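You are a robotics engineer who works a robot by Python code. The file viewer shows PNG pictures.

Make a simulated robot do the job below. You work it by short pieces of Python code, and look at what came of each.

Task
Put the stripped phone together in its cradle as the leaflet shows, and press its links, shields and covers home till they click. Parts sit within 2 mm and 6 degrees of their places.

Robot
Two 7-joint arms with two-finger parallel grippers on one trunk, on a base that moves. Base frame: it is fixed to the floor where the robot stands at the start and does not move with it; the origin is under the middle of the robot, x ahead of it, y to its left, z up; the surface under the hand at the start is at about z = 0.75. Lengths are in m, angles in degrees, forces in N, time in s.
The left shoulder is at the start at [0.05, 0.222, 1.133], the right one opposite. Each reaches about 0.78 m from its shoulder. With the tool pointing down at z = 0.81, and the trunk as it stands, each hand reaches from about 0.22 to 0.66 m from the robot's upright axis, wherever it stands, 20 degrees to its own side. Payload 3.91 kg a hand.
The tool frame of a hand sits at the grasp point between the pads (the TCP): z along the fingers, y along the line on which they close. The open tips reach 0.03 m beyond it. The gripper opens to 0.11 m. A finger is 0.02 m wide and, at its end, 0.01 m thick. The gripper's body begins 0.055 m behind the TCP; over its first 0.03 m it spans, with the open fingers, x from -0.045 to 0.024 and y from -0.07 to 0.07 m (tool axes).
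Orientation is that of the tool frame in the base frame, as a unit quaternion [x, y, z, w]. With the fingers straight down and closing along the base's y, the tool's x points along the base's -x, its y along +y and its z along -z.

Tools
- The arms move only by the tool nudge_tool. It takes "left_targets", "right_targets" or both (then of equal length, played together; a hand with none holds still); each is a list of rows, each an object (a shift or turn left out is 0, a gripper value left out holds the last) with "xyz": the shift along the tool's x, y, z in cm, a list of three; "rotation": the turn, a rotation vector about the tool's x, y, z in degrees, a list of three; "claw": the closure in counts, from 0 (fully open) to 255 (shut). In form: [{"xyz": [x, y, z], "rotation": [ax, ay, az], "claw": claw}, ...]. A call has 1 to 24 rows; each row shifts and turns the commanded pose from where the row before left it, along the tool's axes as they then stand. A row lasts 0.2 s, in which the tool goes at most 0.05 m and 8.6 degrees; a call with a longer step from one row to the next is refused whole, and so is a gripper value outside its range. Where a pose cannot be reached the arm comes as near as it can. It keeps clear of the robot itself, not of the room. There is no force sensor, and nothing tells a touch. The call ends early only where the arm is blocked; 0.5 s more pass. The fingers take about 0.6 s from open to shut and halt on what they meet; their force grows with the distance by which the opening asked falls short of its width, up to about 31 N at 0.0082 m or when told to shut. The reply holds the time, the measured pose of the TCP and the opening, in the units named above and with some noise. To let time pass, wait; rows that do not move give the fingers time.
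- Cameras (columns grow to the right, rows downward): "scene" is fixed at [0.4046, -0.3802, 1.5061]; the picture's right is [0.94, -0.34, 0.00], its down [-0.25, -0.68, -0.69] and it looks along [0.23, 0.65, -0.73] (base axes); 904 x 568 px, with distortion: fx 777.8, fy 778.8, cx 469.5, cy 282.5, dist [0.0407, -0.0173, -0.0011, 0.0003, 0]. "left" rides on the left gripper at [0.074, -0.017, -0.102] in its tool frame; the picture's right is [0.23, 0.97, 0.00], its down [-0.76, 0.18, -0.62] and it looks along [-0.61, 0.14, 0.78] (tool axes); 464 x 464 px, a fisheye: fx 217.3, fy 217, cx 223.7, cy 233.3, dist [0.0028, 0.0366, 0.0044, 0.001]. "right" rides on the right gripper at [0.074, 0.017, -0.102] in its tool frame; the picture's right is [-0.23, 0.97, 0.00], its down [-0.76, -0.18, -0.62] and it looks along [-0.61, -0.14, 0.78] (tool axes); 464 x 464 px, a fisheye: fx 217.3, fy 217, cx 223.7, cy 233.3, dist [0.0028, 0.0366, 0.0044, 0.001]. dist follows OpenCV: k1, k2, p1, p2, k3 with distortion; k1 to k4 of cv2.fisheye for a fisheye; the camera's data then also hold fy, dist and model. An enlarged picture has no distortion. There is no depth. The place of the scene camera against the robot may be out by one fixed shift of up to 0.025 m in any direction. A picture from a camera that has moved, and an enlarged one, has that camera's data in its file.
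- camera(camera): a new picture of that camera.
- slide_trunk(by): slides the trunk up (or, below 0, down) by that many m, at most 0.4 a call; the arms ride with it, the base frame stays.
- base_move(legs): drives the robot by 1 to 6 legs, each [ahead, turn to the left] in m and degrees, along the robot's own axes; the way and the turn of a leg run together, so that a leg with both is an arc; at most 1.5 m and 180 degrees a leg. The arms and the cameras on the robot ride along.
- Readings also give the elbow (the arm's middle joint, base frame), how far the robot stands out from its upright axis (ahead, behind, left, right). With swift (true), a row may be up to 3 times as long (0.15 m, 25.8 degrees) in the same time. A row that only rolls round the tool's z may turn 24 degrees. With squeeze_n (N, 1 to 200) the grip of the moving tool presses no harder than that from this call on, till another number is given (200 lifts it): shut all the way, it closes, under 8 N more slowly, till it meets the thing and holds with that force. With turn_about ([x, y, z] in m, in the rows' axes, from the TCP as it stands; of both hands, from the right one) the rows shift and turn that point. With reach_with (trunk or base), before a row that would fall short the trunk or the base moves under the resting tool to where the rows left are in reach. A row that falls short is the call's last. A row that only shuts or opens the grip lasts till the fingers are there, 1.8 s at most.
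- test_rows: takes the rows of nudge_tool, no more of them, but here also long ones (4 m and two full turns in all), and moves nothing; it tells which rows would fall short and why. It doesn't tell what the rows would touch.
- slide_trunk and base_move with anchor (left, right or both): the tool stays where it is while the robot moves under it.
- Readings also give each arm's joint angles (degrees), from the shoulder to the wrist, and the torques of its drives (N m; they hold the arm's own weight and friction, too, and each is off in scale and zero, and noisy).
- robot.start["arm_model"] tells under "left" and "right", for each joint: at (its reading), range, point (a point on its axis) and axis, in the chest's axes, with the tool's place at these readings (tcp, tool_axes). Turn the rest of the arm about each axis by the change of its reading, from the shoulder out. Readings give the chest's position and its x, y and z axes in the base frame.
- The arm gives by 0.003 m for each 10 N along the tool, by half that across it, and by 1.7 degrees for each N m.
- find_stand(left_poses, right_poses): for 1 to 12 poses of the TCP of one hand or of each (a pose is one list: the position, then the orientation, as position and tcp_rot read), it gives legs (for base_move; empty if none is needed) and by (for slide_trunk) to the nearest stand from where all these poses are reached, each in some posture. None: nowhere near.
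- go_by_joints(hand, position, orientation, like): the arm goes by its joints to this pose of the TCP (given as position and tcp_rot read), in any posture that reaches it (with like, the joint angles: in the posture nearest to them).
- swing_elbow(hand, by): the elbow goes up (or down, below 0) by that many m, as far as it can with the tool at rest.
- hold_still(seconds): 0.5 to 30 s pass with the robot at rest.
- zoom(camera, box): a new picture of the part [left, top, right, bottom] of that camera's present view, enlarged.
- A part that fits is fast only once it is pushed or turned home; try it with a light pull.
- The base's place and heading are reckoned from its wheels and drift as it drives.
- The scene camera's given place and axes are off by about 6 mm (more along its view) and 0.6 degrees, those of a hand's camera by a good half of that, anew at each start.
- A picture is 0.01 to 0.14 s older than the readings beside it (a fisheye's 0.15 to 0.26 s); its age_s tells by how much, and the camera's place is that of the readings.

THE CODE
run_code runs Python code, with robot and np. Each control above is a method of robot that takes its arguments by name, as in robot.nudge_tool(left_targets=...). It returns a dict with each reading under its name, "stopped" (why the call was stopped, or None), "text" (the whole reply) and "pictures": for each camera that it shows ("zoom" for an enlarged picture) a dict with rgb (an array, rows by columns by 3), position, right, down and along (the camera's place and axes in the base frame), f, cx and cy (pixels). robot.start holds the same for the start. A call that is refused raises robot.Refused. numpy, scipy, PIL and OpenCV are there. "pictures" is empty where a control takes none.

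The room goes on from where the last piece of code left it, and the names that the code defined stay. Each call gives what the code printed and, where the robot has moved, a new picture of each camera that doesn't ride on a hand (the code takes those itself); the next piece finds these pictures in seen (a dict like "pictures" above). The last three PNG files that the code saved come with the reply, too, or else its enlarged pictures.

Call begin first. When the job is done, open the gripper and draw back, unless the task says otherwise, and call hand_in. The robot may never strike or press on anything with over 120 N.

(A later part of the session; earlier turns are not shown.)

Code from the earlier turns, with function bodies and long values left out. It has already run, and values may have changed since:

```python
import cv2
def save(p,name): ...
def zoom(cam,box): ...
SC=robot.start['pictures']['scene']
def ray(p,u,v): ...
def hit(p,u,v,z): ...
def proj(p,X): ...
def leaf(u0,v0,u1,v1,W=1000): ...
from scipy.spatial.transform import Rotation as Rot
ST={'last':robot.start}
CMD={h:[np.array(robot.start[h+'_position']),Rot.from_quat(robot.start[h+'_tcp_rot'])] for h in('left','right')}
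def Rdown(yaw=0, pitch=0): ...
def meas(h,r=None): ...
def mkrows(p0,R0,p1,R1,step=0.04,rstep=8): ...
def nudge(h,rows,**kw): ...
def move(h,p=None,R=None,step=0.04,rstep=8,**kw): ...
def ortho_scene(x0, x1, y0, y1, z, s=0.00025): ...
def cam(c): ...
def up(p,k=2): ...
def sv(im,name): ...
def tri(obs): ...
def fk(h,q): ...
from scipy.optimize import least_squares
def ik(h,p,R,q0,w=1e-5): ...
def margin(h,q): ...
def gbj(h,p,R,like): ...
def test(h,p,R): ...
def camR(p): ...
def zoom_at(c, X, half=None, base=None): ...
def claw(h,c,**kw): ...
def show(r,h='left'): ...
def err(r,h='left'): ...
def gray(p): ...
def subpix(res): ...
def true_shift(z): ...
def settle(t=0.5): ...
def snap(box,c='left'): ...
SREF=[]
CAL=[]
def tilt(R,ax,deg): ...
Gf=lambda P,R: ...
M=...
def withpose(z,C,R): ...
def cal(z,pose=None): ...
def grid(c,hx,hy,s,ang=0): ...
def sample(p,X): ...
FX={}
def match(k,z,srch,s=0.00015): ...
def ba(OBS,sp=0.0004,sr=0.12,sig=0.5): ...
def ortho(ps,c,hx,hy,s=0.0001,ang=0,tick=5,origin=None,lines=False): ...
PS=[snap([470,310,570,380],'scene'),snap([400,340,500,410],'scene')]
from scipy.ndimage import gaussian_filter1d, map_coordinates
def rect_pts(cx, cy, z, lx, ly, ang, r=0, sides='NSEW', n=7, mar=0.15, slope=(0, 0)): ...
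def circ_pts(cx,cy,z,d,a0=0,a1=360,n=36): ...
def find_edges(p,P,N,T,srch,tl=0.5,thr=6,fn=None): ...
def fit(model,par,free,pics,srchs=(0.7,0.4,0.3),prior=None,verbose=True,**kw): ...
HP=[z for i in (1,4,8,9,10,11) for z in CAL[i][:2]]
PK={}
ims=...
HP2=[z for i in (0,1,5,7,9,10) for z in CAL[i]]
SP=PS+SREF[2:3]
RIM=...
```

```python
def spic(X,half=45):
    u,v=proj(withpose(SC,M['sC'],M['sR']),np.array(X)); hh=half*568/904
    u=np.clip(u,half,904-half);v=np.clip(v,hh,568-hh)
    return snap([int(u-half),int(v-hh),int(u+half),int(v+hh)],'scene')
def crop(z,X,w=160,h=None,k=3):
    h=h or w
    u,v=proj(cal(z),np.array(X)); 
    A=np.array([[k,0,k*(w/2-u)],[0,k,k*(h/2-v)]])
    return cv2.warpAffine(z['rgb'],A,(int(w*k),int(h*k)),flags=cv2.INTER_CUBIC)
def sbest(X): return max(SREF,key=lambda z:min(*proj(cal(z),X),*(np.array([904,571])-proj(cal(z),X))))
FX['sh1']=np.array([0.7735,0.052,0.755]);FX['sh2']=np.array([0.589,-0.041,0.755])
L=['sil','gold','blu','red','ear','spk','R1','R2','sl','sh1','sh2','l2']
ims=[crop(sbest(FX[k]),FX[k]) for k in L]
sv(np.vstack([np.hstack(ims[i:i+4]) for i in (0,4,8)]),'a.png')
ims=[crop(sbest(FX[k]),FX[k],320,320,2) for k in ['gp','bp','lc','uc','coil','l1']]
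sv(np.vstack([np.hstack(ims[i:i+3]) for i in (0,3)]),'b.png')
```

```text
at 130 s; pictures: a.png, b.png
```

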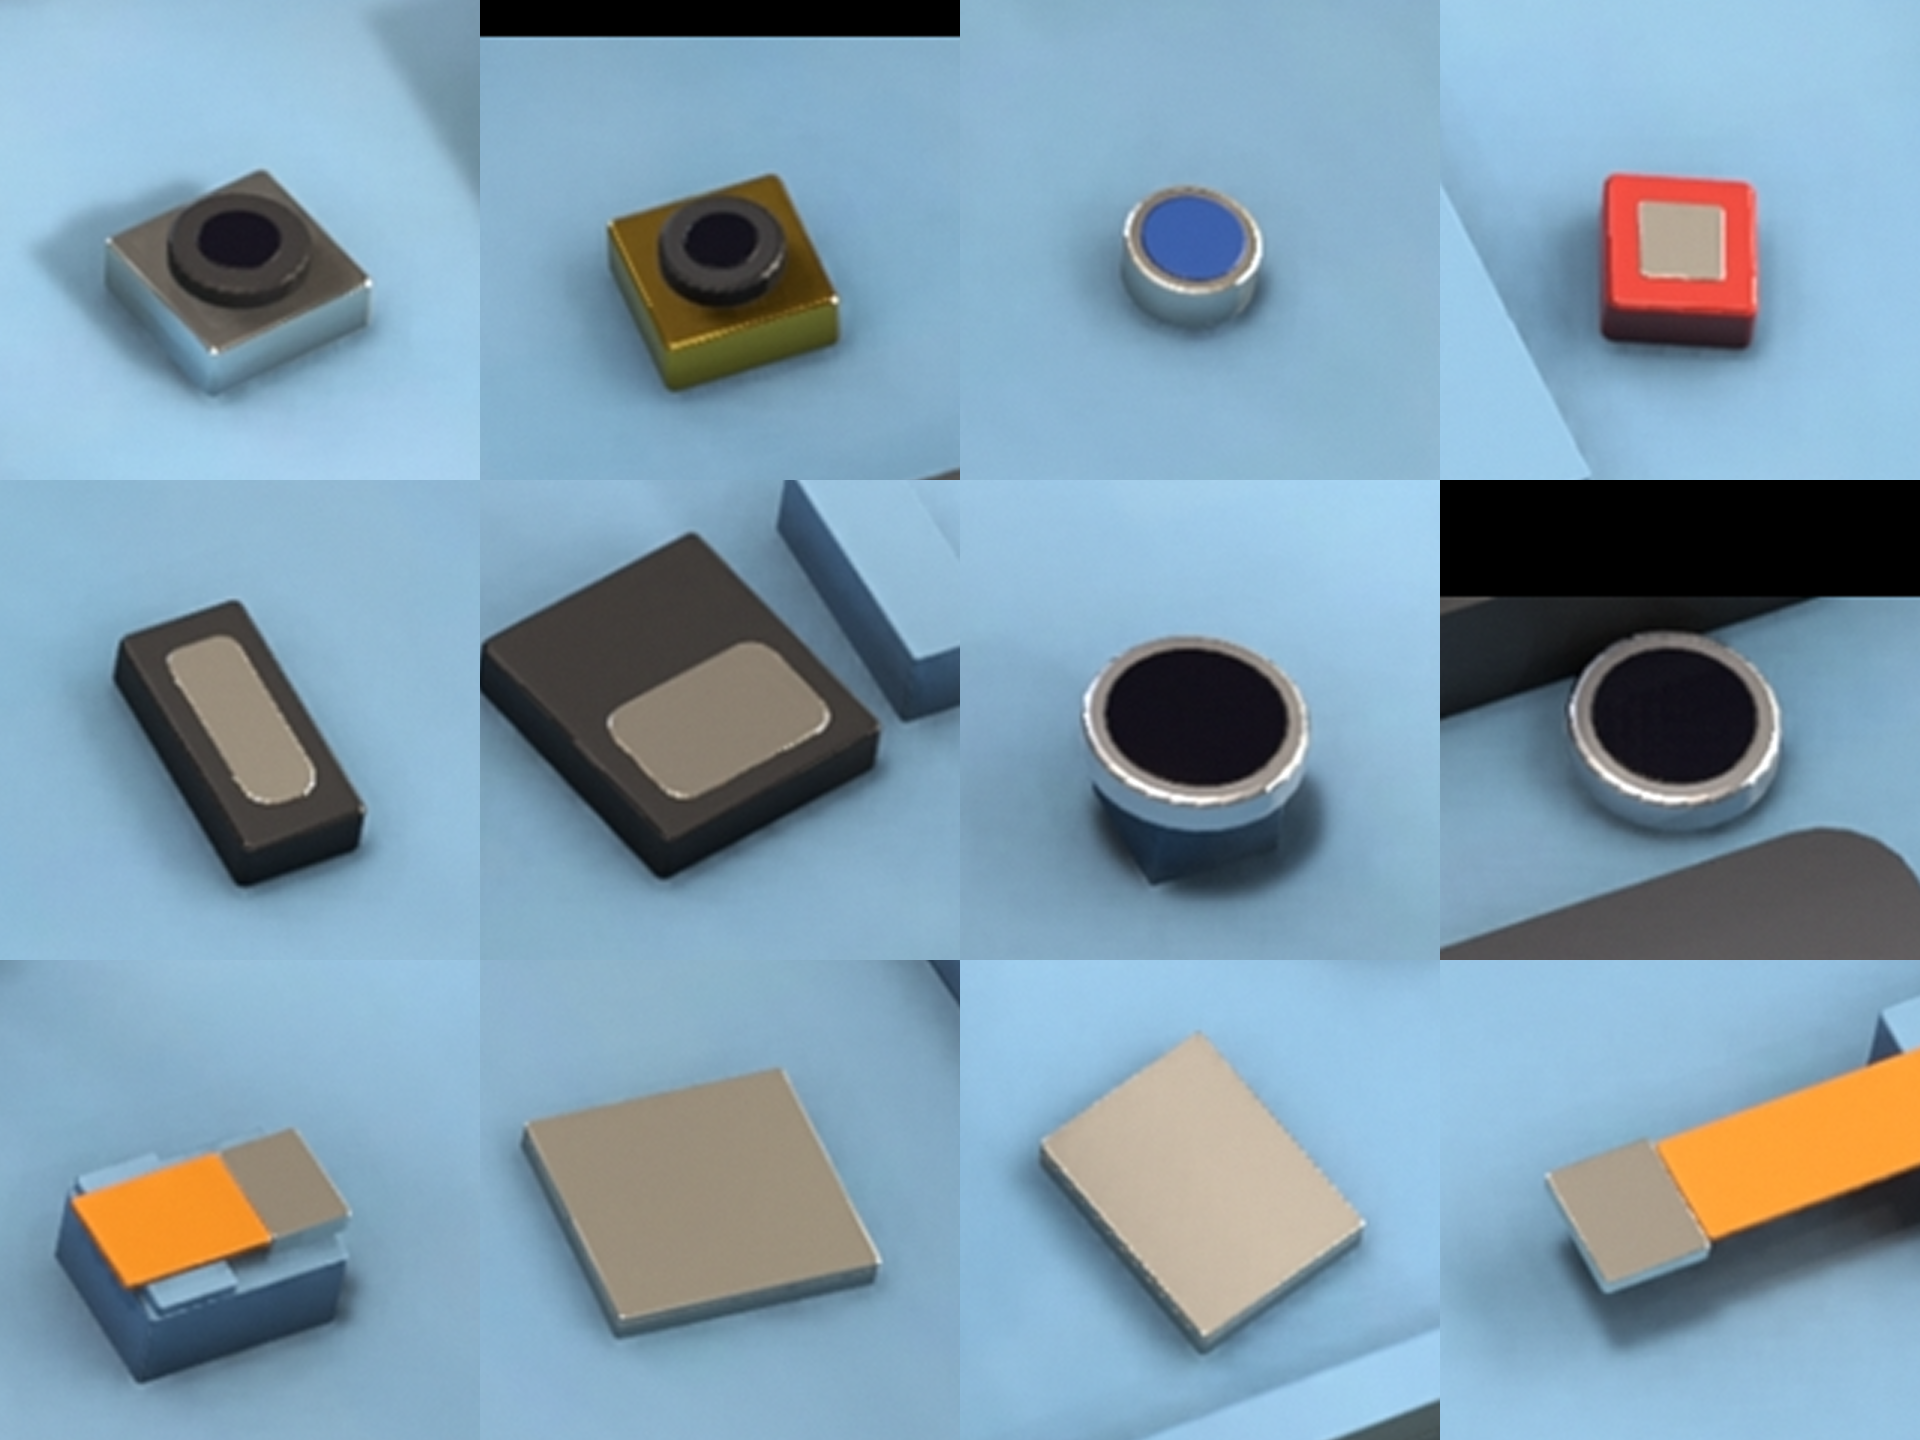

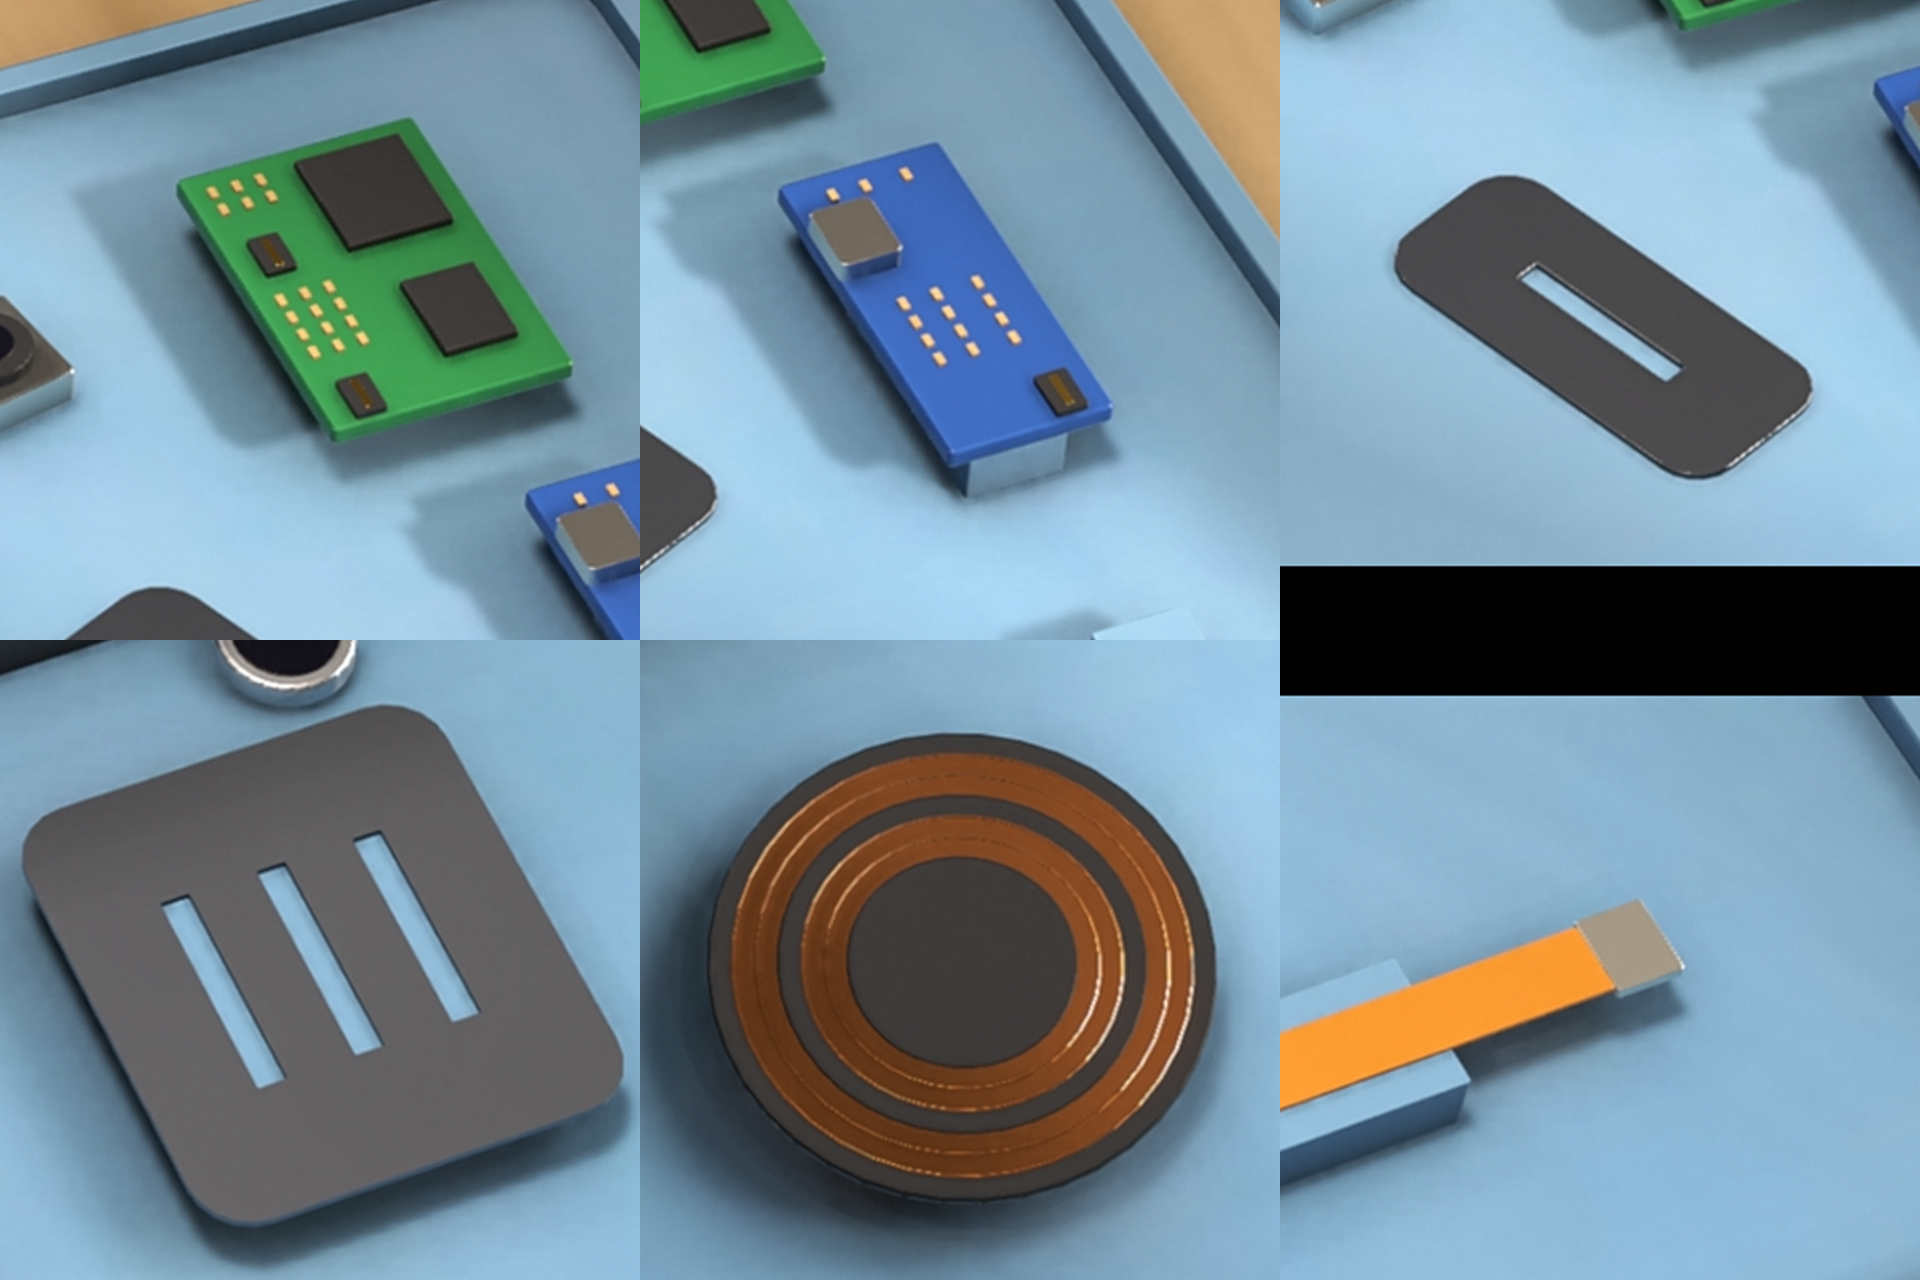

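```python
ALLH=[z for c in CAL for z in c]
def tops(X,n=3):
    # hand pictures that look most nearly straight down on X
    o=[]
    for z in ALLH:
        p=cal(z); u,v=proj(p,X)
        if 25<u<440 and 25<v<430:
            d=X-p['position']; o.append((np.hypot(d[0],d[1])/abs(d[2]),z))
    o.sort(key=lambda a:a[0]); return [a[1] for a in o[:n]]
ZT={'sil':758.2,'gold':758.2,'blu':758.3,'red':758.3,'ear':758.3,'spk':758.3,'R1':764.5,'R2':757.5,'sl':762.4,'sh1':755.3,'sh2':755.3,'lc':754}
ims=[]
for k in ZT:
    X=np.r_[FX[k][:2],ZT[k]/1000]; h=0.016
    ims.append(np.hstack([ortho(sbest(X),X,h,h,0.0001),ortho(tops(X)[0],X,h,h,0.0001)]))
sv(np.vstack([np.hstack(ims[i:i+3]) for i in (0,3,6,9)]),'a.png')
```

```text
at 130 s; pictures: a.png
```

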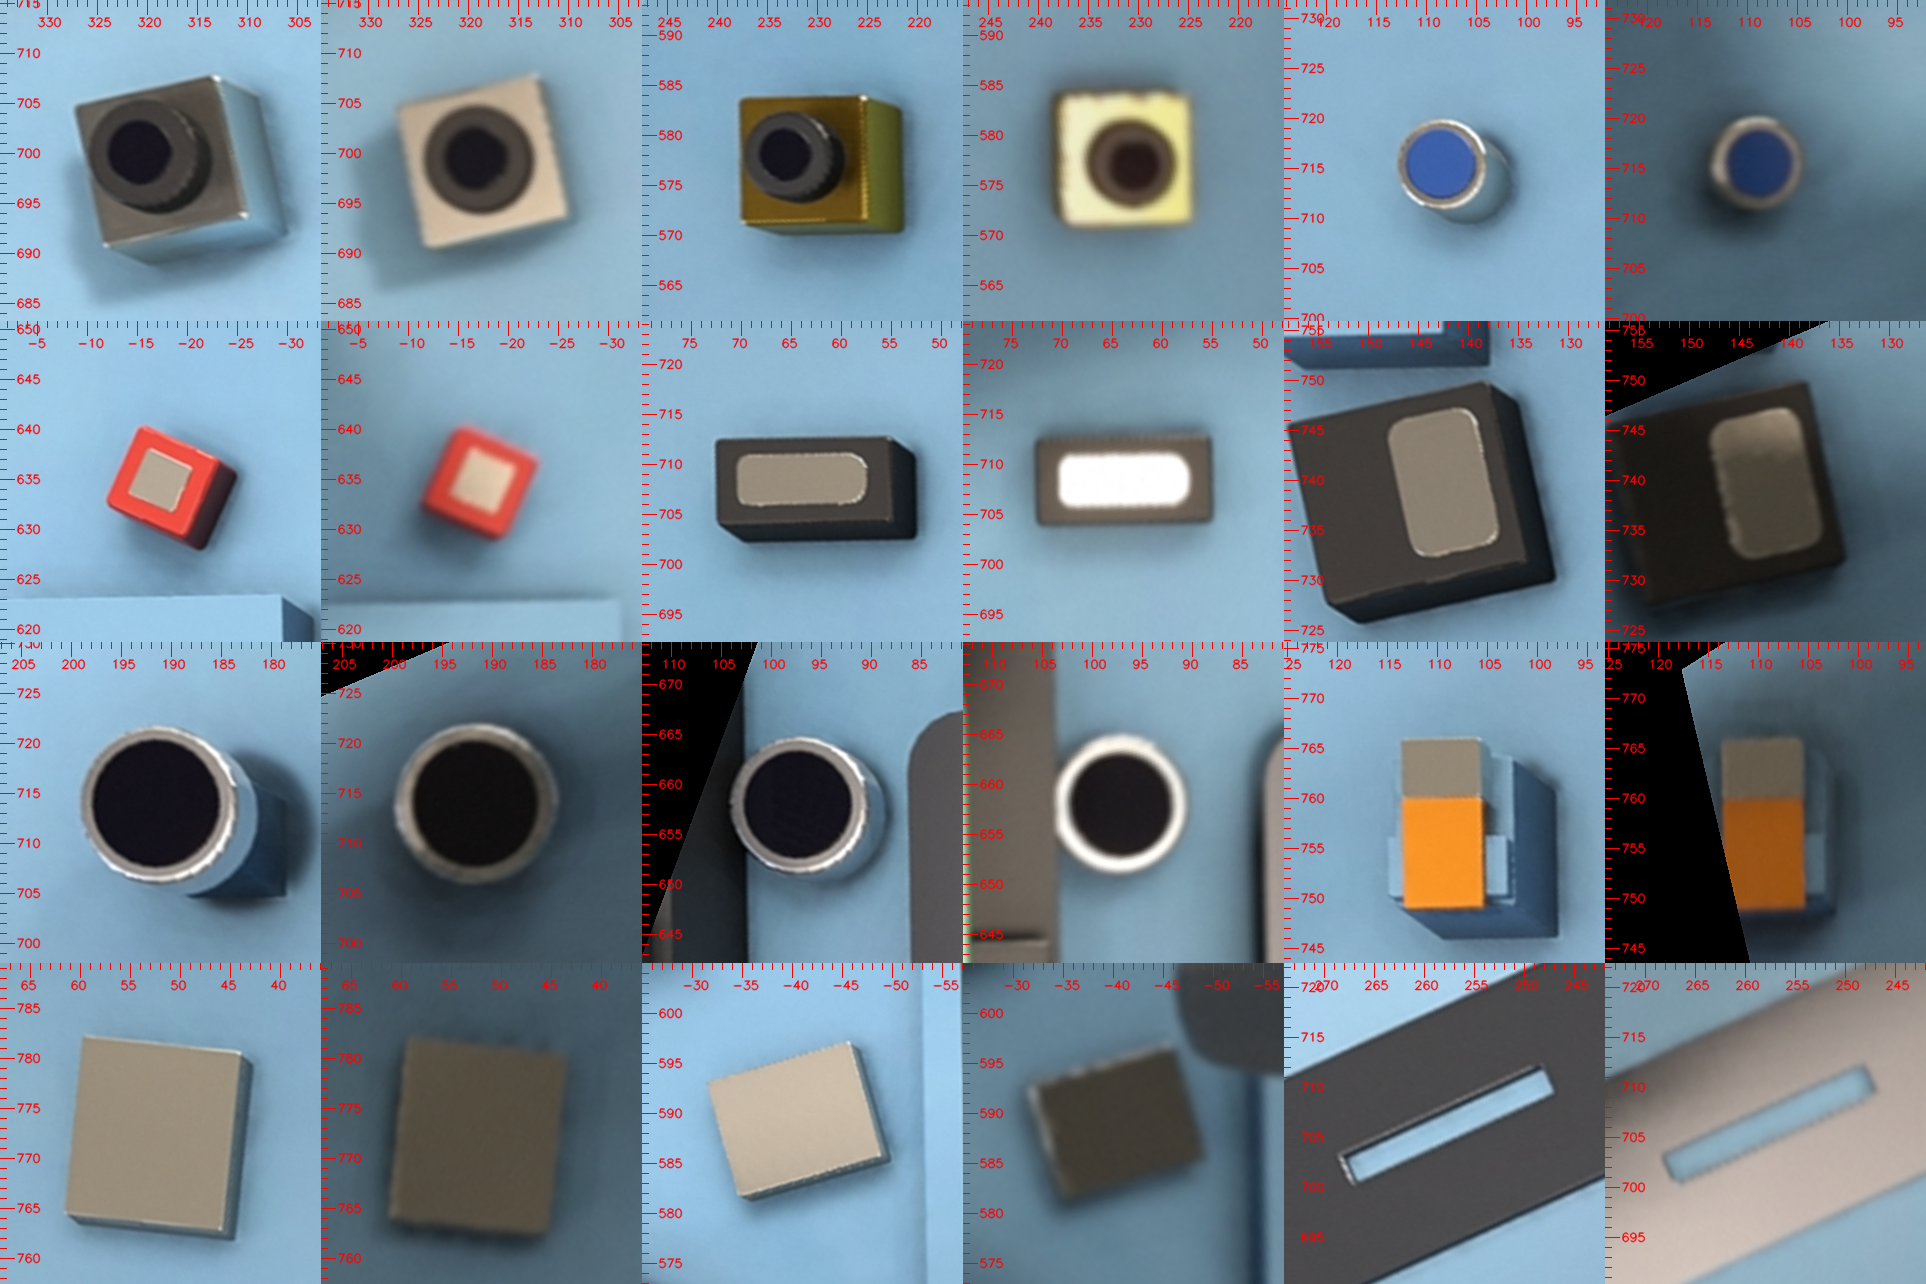

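```python
PT={}
init={'sil':(699.2,318.6,758.0,14.8,14.8,12.5),'gold':(577.5,231.4,758.0,12.9,12.9,0.5),'red':(634.7,-17.3,758.1,8.9,8.9,-24),'ear':(708.4,63.8,758.2,8.9,17.9,0.5),
'spk':(738.9,146.4,758.1,18.8,20.8,12),'sh1':(772.5,52.7,755,18,16,-6),'sh2':(589.2,-40.2,755,12,15,16.5),'sl':(757.4,109.4,762.4,17,8,1)}
for k,v in init.items():
    X=np.array(v[:3])/1000; print(k,end=' ')
    PT[k]=fit(rect_pts,dict(zip(['cx','cy','z','lx','ly','ang'],v)),['cx','cy','z','lx','ly','ang'],[sbest(X)]*2+tops(X,5),srchs=(0.5,0.3,0.25))
for k,v in {'blu':(715.6,108.3,758.4,7),'R1':(714,191.4,764.6,13),'R2':(658.1,97.2,757.5,11)}.items():
    X=np.array(v[:3])/1000; print(k,end=' ')
    PT[k]=fit(circ_pts,dict(zip(['cx','cy','z','d'],v)),['cx','cy','z','d'],[sbest(X)]*2+tops(X,5),srchs=(0.5,0.3,0.25))
def setw(w,h='left',**kw):
    r=claw(h,round(255*(1-w/110)),**kw); return r
def tipX(h='left'): return CMD[h][0]+CMD[h][1].apply([0,0,0.03])
TB=[198,158,274,234]
r=setw(16); print(r['left_width'])
FC=[]
for yaw in (-90,0,-45,-135):
    move('left',[0.63,0.235,0.80],Rdown(yaw)); r=settle()
    zs=spic(tipX()+[0,0,0.008],75); zh=snap(TB); zh2=snap([120,70,330,200]); FC.append((zs,zh,zh2,r['left_width']))
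    print(r['left_width'])
sv(np.vstack([np.hstack([crop(f[0],f[1]['cmd'][0]-[0,0,0.025],240,240,2) for f in FC]),np.hstack([cv2.resize(f[1]['rgb'],(480,480)) for f in FC])]),'a.png')
sv(up(FC[0][1],3),'b.png')
```

```text
sil {'cx': 699.11, 'cy': 318.43, 'z': 758.46, 'lx': 14.61, 'ly': 14.73, 'ang': 12.37} n 125 med 0.044
gold {'cx': 577.64, 'cy': 231.29, 'z': 758.22, 'lx': 12.62, 'ly': 12.66, 'ang': 0.87} n 186 med 0.052
red {'cx': 634.75, 'cy': -17.26, 'z': 757.98, 'lx': 8.77, 'ly': 8.91, 'ang': -24.04} n 168 med 0.056
ear {'cx': 708.27, 'cy': 63.74, 'z': 758.19, 'lx': 8.78, 'ly': 17.79, 'ang': 1.01} n 168 med 0.047
spk {'cx': 738.61, 'cy': 146.12, 'z': 758.51, 'lx': 18.49, 'ly': 20.44, 'ang': 12.55} n 150 med 0.06
sh1 {'cx': 772.49, 'cy': 52.89, 'z': 755.14, 'lx': 17.78, 'ly': 15.91, 'ang': -5.97} n 131 med 0.039
sh2 {'cx': 589.41, 'cy': -40.21, 'z': 755.36, 'lx': 11.9, 'ly': 14.94, 'ang': 16.06} n 75 med 0.024
sl {'cx': 757.43, 'cy': 109.55, 'z': 762.42, 'lx': 16.86, 'ly': 7.92, 'ang': 0.81} n 165 med 0.057
blu {'cx': 715.52, 'cy': 108.27, 'z': 758.57, 'd': 7.37} n 162 med 0.072
R1 {'cx': 714.05, 'cy': 191.57, 'z': 764.53, 'd': 12.62} n 233 med 0.048
R2 {'cx': 657.93, 'cy': 97.19, 'z': 757.33, 'd': 10.4} n 223 med 0.059
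0.0158
0.0158
0.0158
0.0158
0.0158
at 140 s; pictures: scene, a.png, b.png
```

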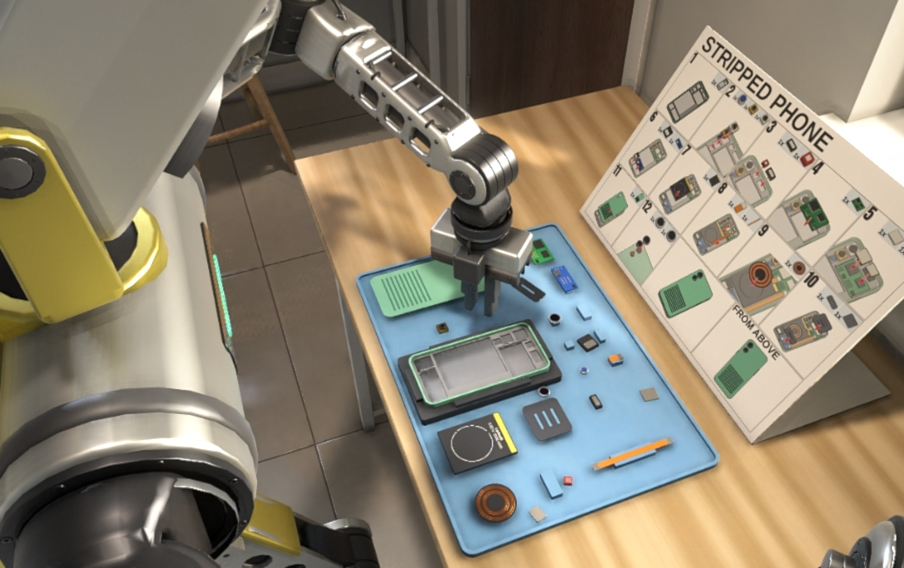

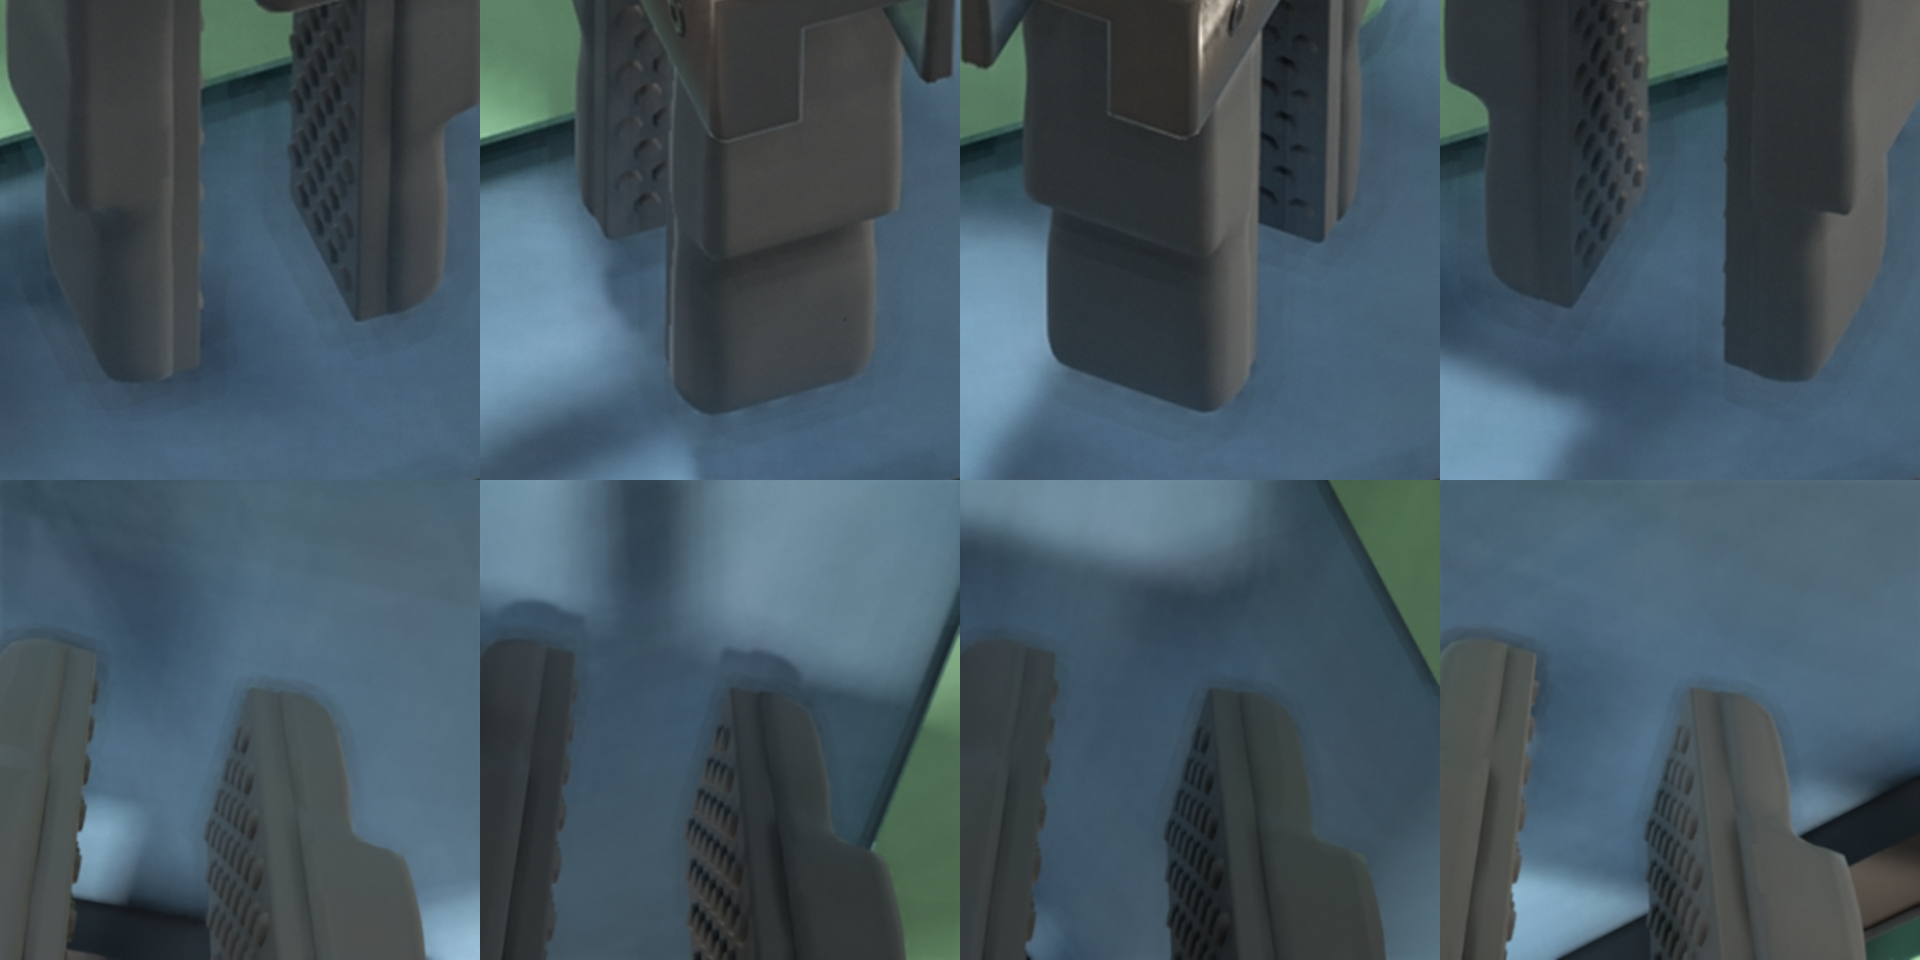

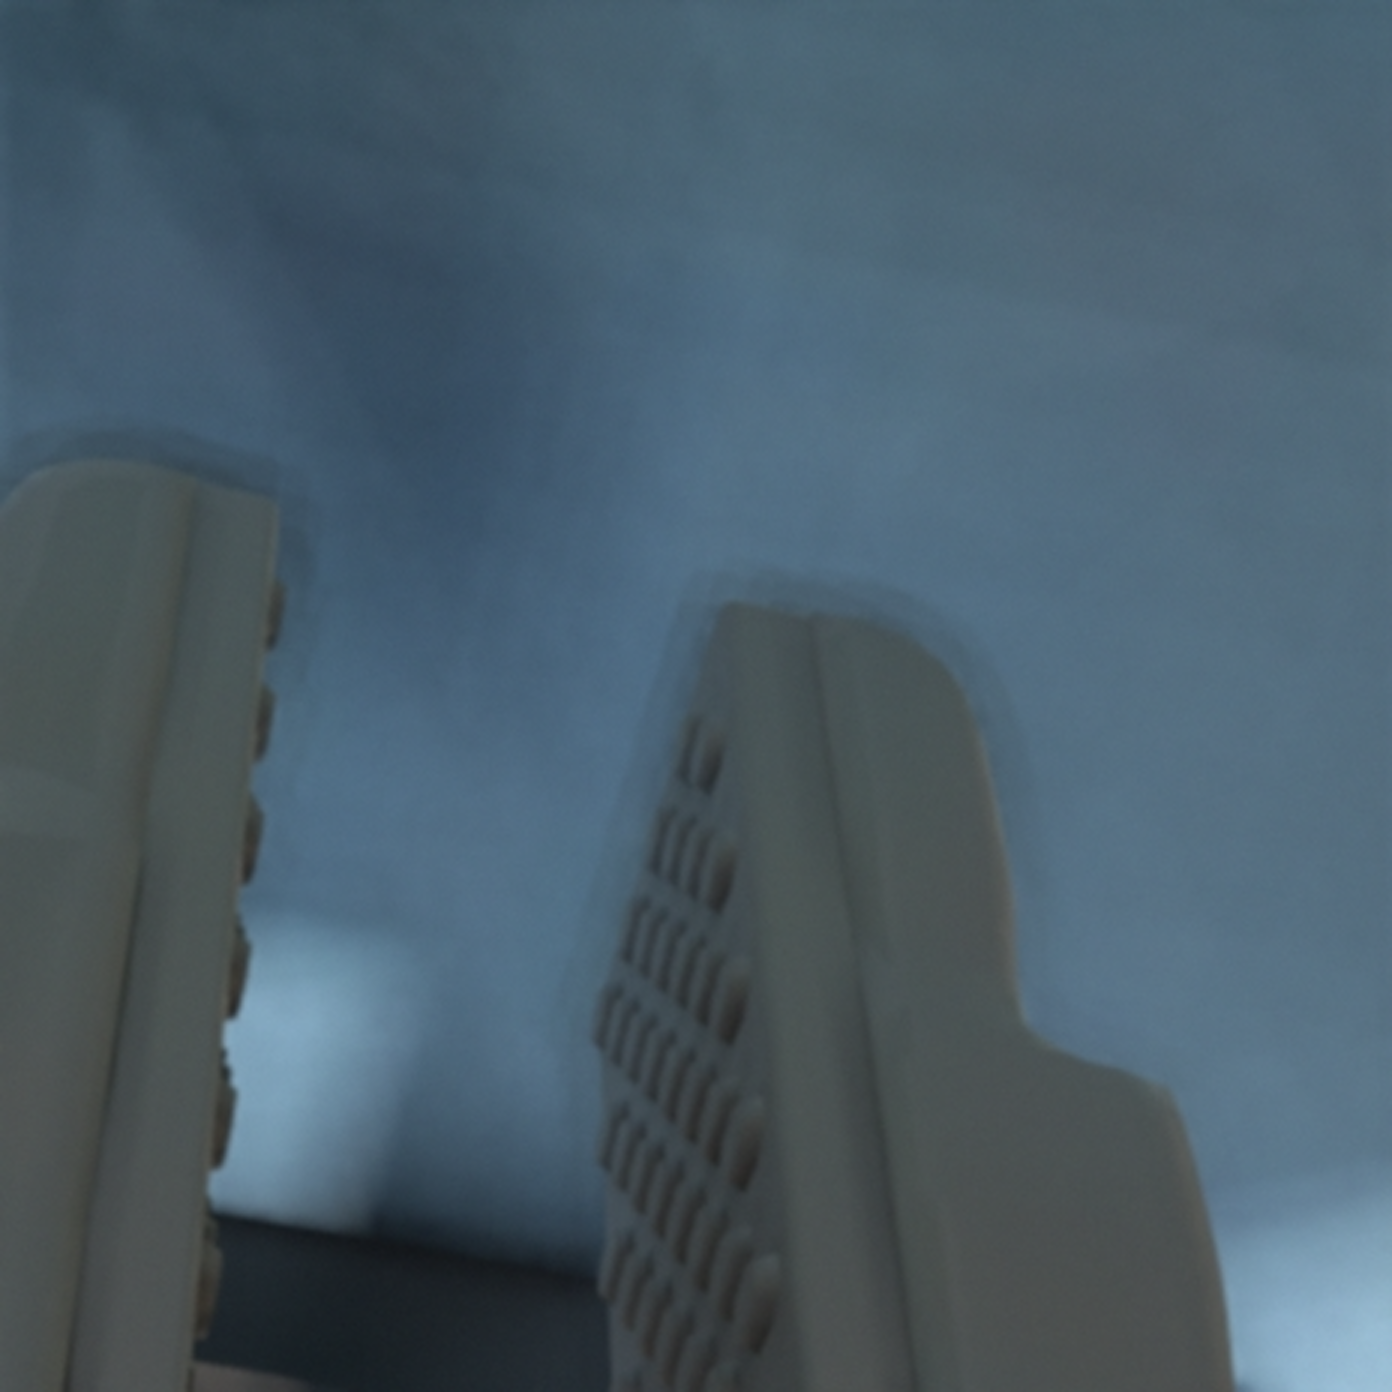

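```python
def uncrop(z,X,u,v,w=240,k=2):
    c=proj(cal(z),np.array(X)); return c+np.array([u,v])/k-w/2
ob=[(0,(199,366),-1,-1),(0,(358,320),-1,1),(1,(610-480,238),1,1),(2,(1322-960,241),-1,1),(3,(1571-1440,307),-1,-1),(3,(1725-1440,362),-1,1)]
def f(x):
    x0,y0,zt,a,w=x; r=[]
    for i,uv,sx,sy in ob:
        P,R=FC[i][1]['cmd']; X=P+R.apply(np.array([x0+sx*a,y0+sy*w/2,zt])/1000)
        r+=list((proj(cal(FC[i][0]),X)-uncrop(FC[i][0],P-[0,0,0.025],*uv))*0.2/0.4)
    P,R=FC[0][1]['cmd']
    for uv,sy in [((92.0,167.3),-1),((243.7,200.3),1)]:
        X=P+R.apply(np.array([x0+a,y0+sy*w/2,zt])/1000); r+=list((proj(cal(FC[0][1]),X)-uv)*0.12/0.15)
    return np.array(r)
s=least_squares(f,[0,0,30,10,16]); print(s.x,s.fun.round(1),np.sqrt(np.diag(np.linalg.inv(s.jac.T@s.jac))))
FG=dict(zip(['x0','y0','zt','a'],s.x))
def draw(im,p,segs,k=1,off=(0,0),col=(255,255,0)):
    for A,B in segs:
        a=(proj(p,np.array(A))+0.5)*k-0.5-off;b=(proj(p,np.array(B))+0.5)*k-0.5-off
        cv2.line(im,tuple(np.round(a*16).astype(int)),tuple(np.round(b*16).astype(int)),col,1,cv2.LINE_AA,4)
    return im
def padsegs(pose,w,th=10):
    P,R=pose; S=[]
    T=lambda x,y,z:P+R.apply(np.array([FG['x0']+x,FG['y0']+y,FG['zt']-z])/1000)
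    a=FG['a']
    for sy in(-1,1):
        y=sy*w/2;y2=sy*(w/2+th)
        S+=[(T(-a,y,0),T(a,y,0)),(T(-a,y,0),T(-a,y,15)),(T(a,y,0),T(a,y,15)),(T(a,y,0),T(a,y2,0)),(T(-a,y,0),T(-a,y2,0)),(T(-a,y2,0),T(a,y2,0))]
    return S
def view(z,X,w=200,k=3,segs=(),col=(255,255,0),gain=1.0):
    p=cal(z); u,v=proj(p,np.array(X)); off=np.array([u-w/2,v-w/2])*k
    A=np.array([[k,0,(k-1)/2-off[0]],[0,k,(k-1)/2-off[1]]])
    im=cv2.warpAffine(z['rgb'],A,(int(w*k),int(w*k)),flags=cv2.INTER_CUBIC)
    if gain!=1: im=(255*(im/255.)**(1/gain)).astype(np.uint8)
    return draw(im,p,segs,k,off,col)
ims=[view(f_[0],f_[1]['cmd'][0]-[0,0,0.025],240,2,padsegs(f_[1]['cmd'],s.x[4]),gain=1.4) for f_ in FC]
ims2=[view(f_[1],f_[1]['cmd'][0]-[0,0,0.025],400,1.2,padsegs(f_[1]['cmd'],s.x[4]),gain=1.4) for f_ in FC]
sv(np.vstack([np.hstack(ims),np.hstack(ims2)]),'a.png')
```

```text
[-0.1694  0.3398 30.5734  9.4785 17.9872] [-1.1 -1.1 -0.6 -0.8 -1.  -0.4 -0.6  0.8 -1.1  1.3 -0.5  1.   0.4  0.2  0.2  0.3] [0.1275 0.1031 0.3819 0.2386 0.1947]
at 140 s; pictures: a.png
```

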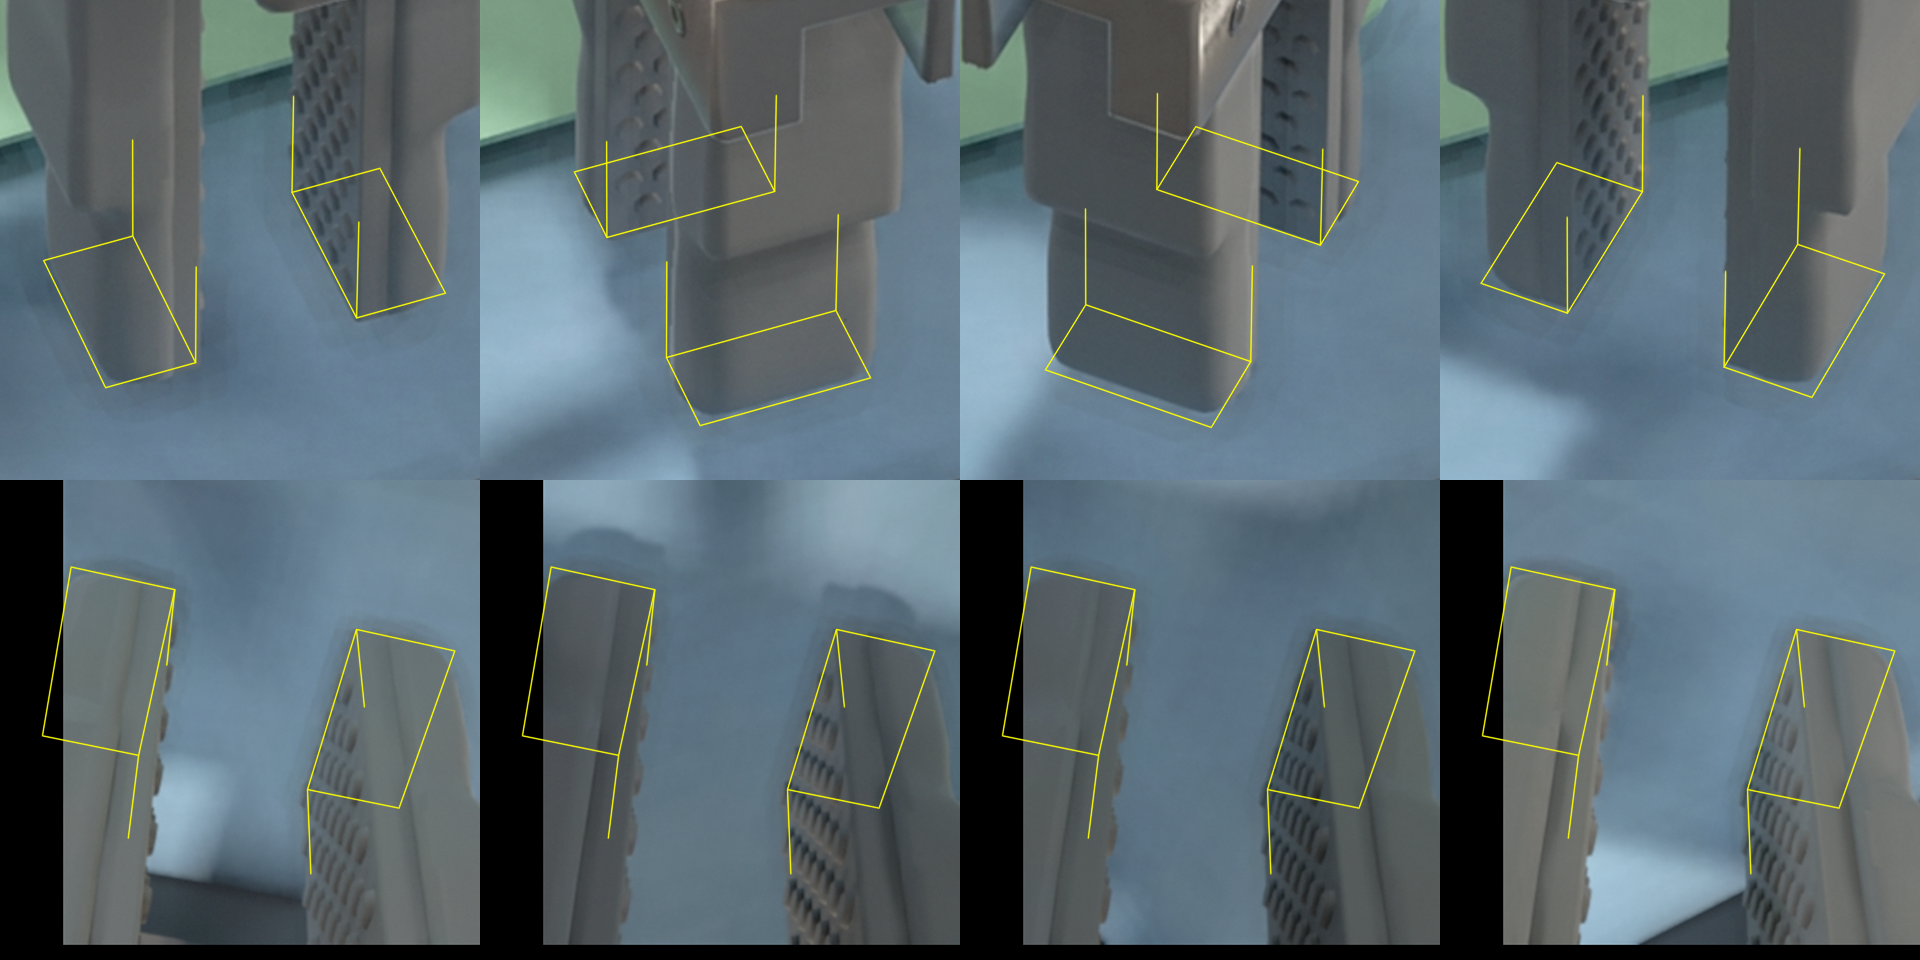

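```python
move('left',[0.63,0.235,0.80],Rdown(-90)); settle()
ims=[]
TB=[186,160,262,236]
for w in (0,4,8,12,24):
    r=setw(w,squeeze_n=5); r=settle(1.0); z=snap(TB); print(w,r['left_width'])
    ims.append(view(z,tipX()+[0,0.008,0],330,1.2,padsegs(z['cmd'],r['left_width']*1000),gain=1.5))
sv(np.hstack(ims),'a.png')
```

```text
0 0.0
4 0.0038
8 0.008
12 0.0121
24 0.024
at 151 s; pictures: scene, a.png
```

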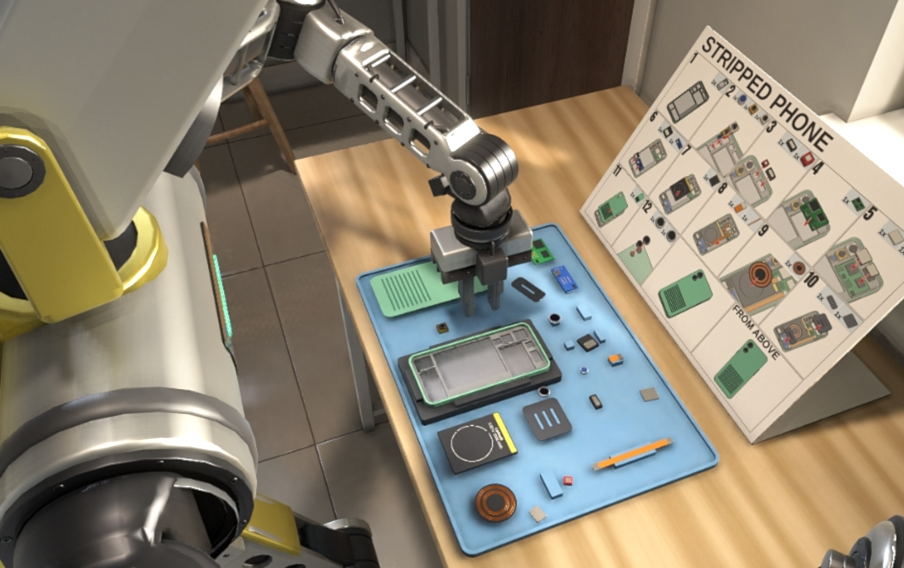

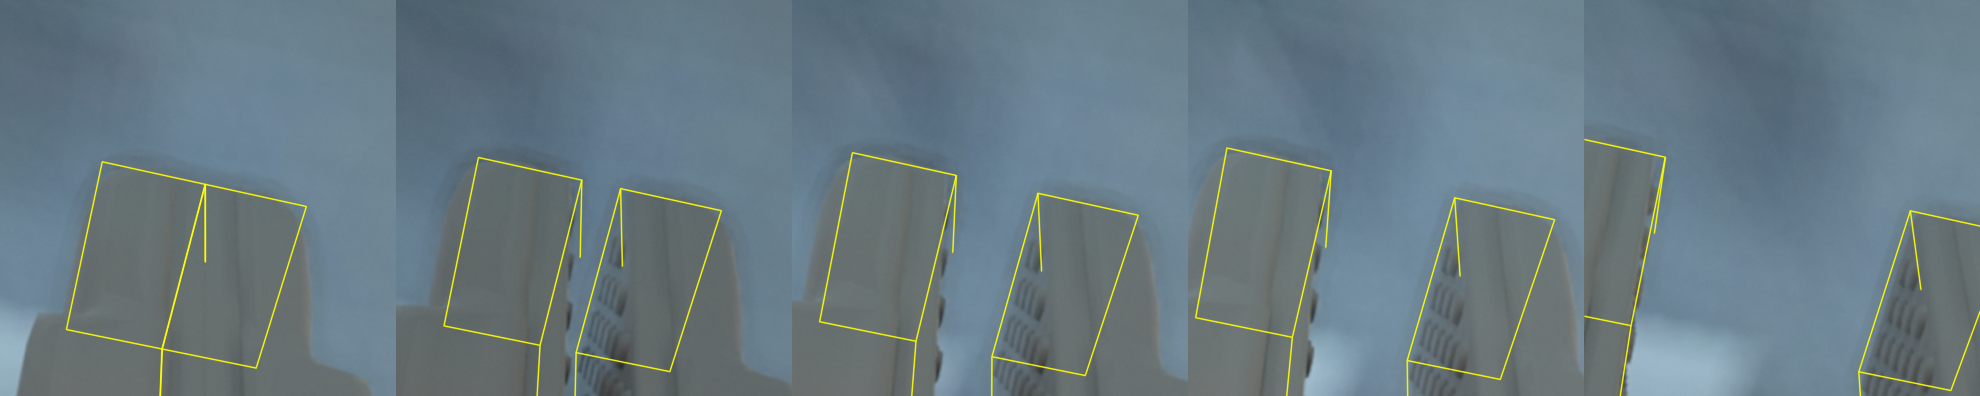

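```python
def tipgo(X,R=None,h='left',off=(0,0,0),**kw):
    # put the point between the fingertips (plus off, mm in tool axes) at X (mm)
    R=CMD[h][1] if R is None else R
    o=(np.array([FG['x0'],FG['y0'],FG['zt']])+off)/1000
    return move(h,np.array(X,float)/1000-R.apply(o),R,**kw)
def tipnow(pose=None,off=(0,0,0)):
    P,R=pose or CMD['left']; return (P+R.apply((np.array([FG['x0'],FG['y0'],FG['zt']])+off)/1000))*1000
def jac(h,q):
    p,R,_=fk(h,q); J=np.zeros((6,7))
    for i in range(7):
        q2=np.array(q,float);q2[i]+=0.01; p2,R2,_=fk(h,q2)
        J[:3,i]=(p2-p)/np.radians(0.01);J[3:,i]=Rot.from_matrix(R2@R.T).as_rotvec()/np.radians(0.01)
    return J
def torq(n=4):
    T=[]
    for i in range(n):
        r=robot.hold_still(seconds=0.5); T.append(r['left_joint torques'])
    ST['last']=r
    return np.mean(T,0),r
setw(12)
tipgo([630,235,762]); settle()
z0=spic(tipX(),75); c0=proj(cal(z0),tipnow(off=(0,7,0))/1000).astype(int)
T=gray(z0)[c0[1]-45:c0[1]+40,c0[0]-25:c0[0]+55]
box=None; t0,r=torq(); J=jac('left',r['left_joint angles']); print(J[2].round(2))
ims=[]
for zt in (759,757,755.5,754,752.5,751,749.5):
    tipgo([630,235,zt],step=0.002); t1,r=torq()
    z=spic(np.array([0.63,0.235,0.7626]),75)
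    x,y,m=subpix(cv2.matchTemplate(gray(z),T,cv2.TM_CCOEFF_NORMED))
    q=np.array([x+25,y+45]); X0=hit(cal(z0),*c0,0.762); d=ray(cal(z),*q); C=M['sC']
    s_=((X0-C)[:2]@d[:2])/(d[:2]@d[:2])
    print(zt,'seen z',round((C+s_*d)[2]*1000,2),round(m,2),'read',round(r['left_position'][2]*1000-FG['zt'],1),'dT',(t1-t0).round(2))
    ims.append(view(z,[0.63,0.235,0.757],200,1.4,gain=1.3))
tipgo([630,235,775])
sv(np.hstack(ims),'a.png')
```

```text
[ 0.33  0.    0.27  0.07 -0.   -0.   -0.  ]
759 seen z 775.5 0.67 read 759.0 dT [-0.01  0.23 -0.04  0.04  0.01  0.01  0.01]
757 seen z 773.54 0.66 read 756.7 dT [-0.02  0.14 -0.07  0.07 -0.    0.01  0.  ]
755.5 seen z 780.72 0.65 read 754.8 dT [-0.02  0.18  0.03  0.04 -0.    0.01  0.  ]
754 seen z 778.66 0.68 read 753.4 dT [0.03 0.11 0.   0.09 0.01 0.01 0.  ]
752.5 seen z 778.44 0.69 read 753.1 dT [-0.75 -0.09 -0.58  0.13  0.08  0.06 -0.  ]
751 seen z 778.51 0.67 read 753.1 dT [-1.62 -0.26 -1.22 -0.08  0.02  0.2   0.  ]
749.5 seen z 778.52 0.67 read 753.1 dT [-2.67 -0.66 -1.94 -0.5  -0.11  0.48  0.  ]
at 173 s; pictures: scene, a.png
```

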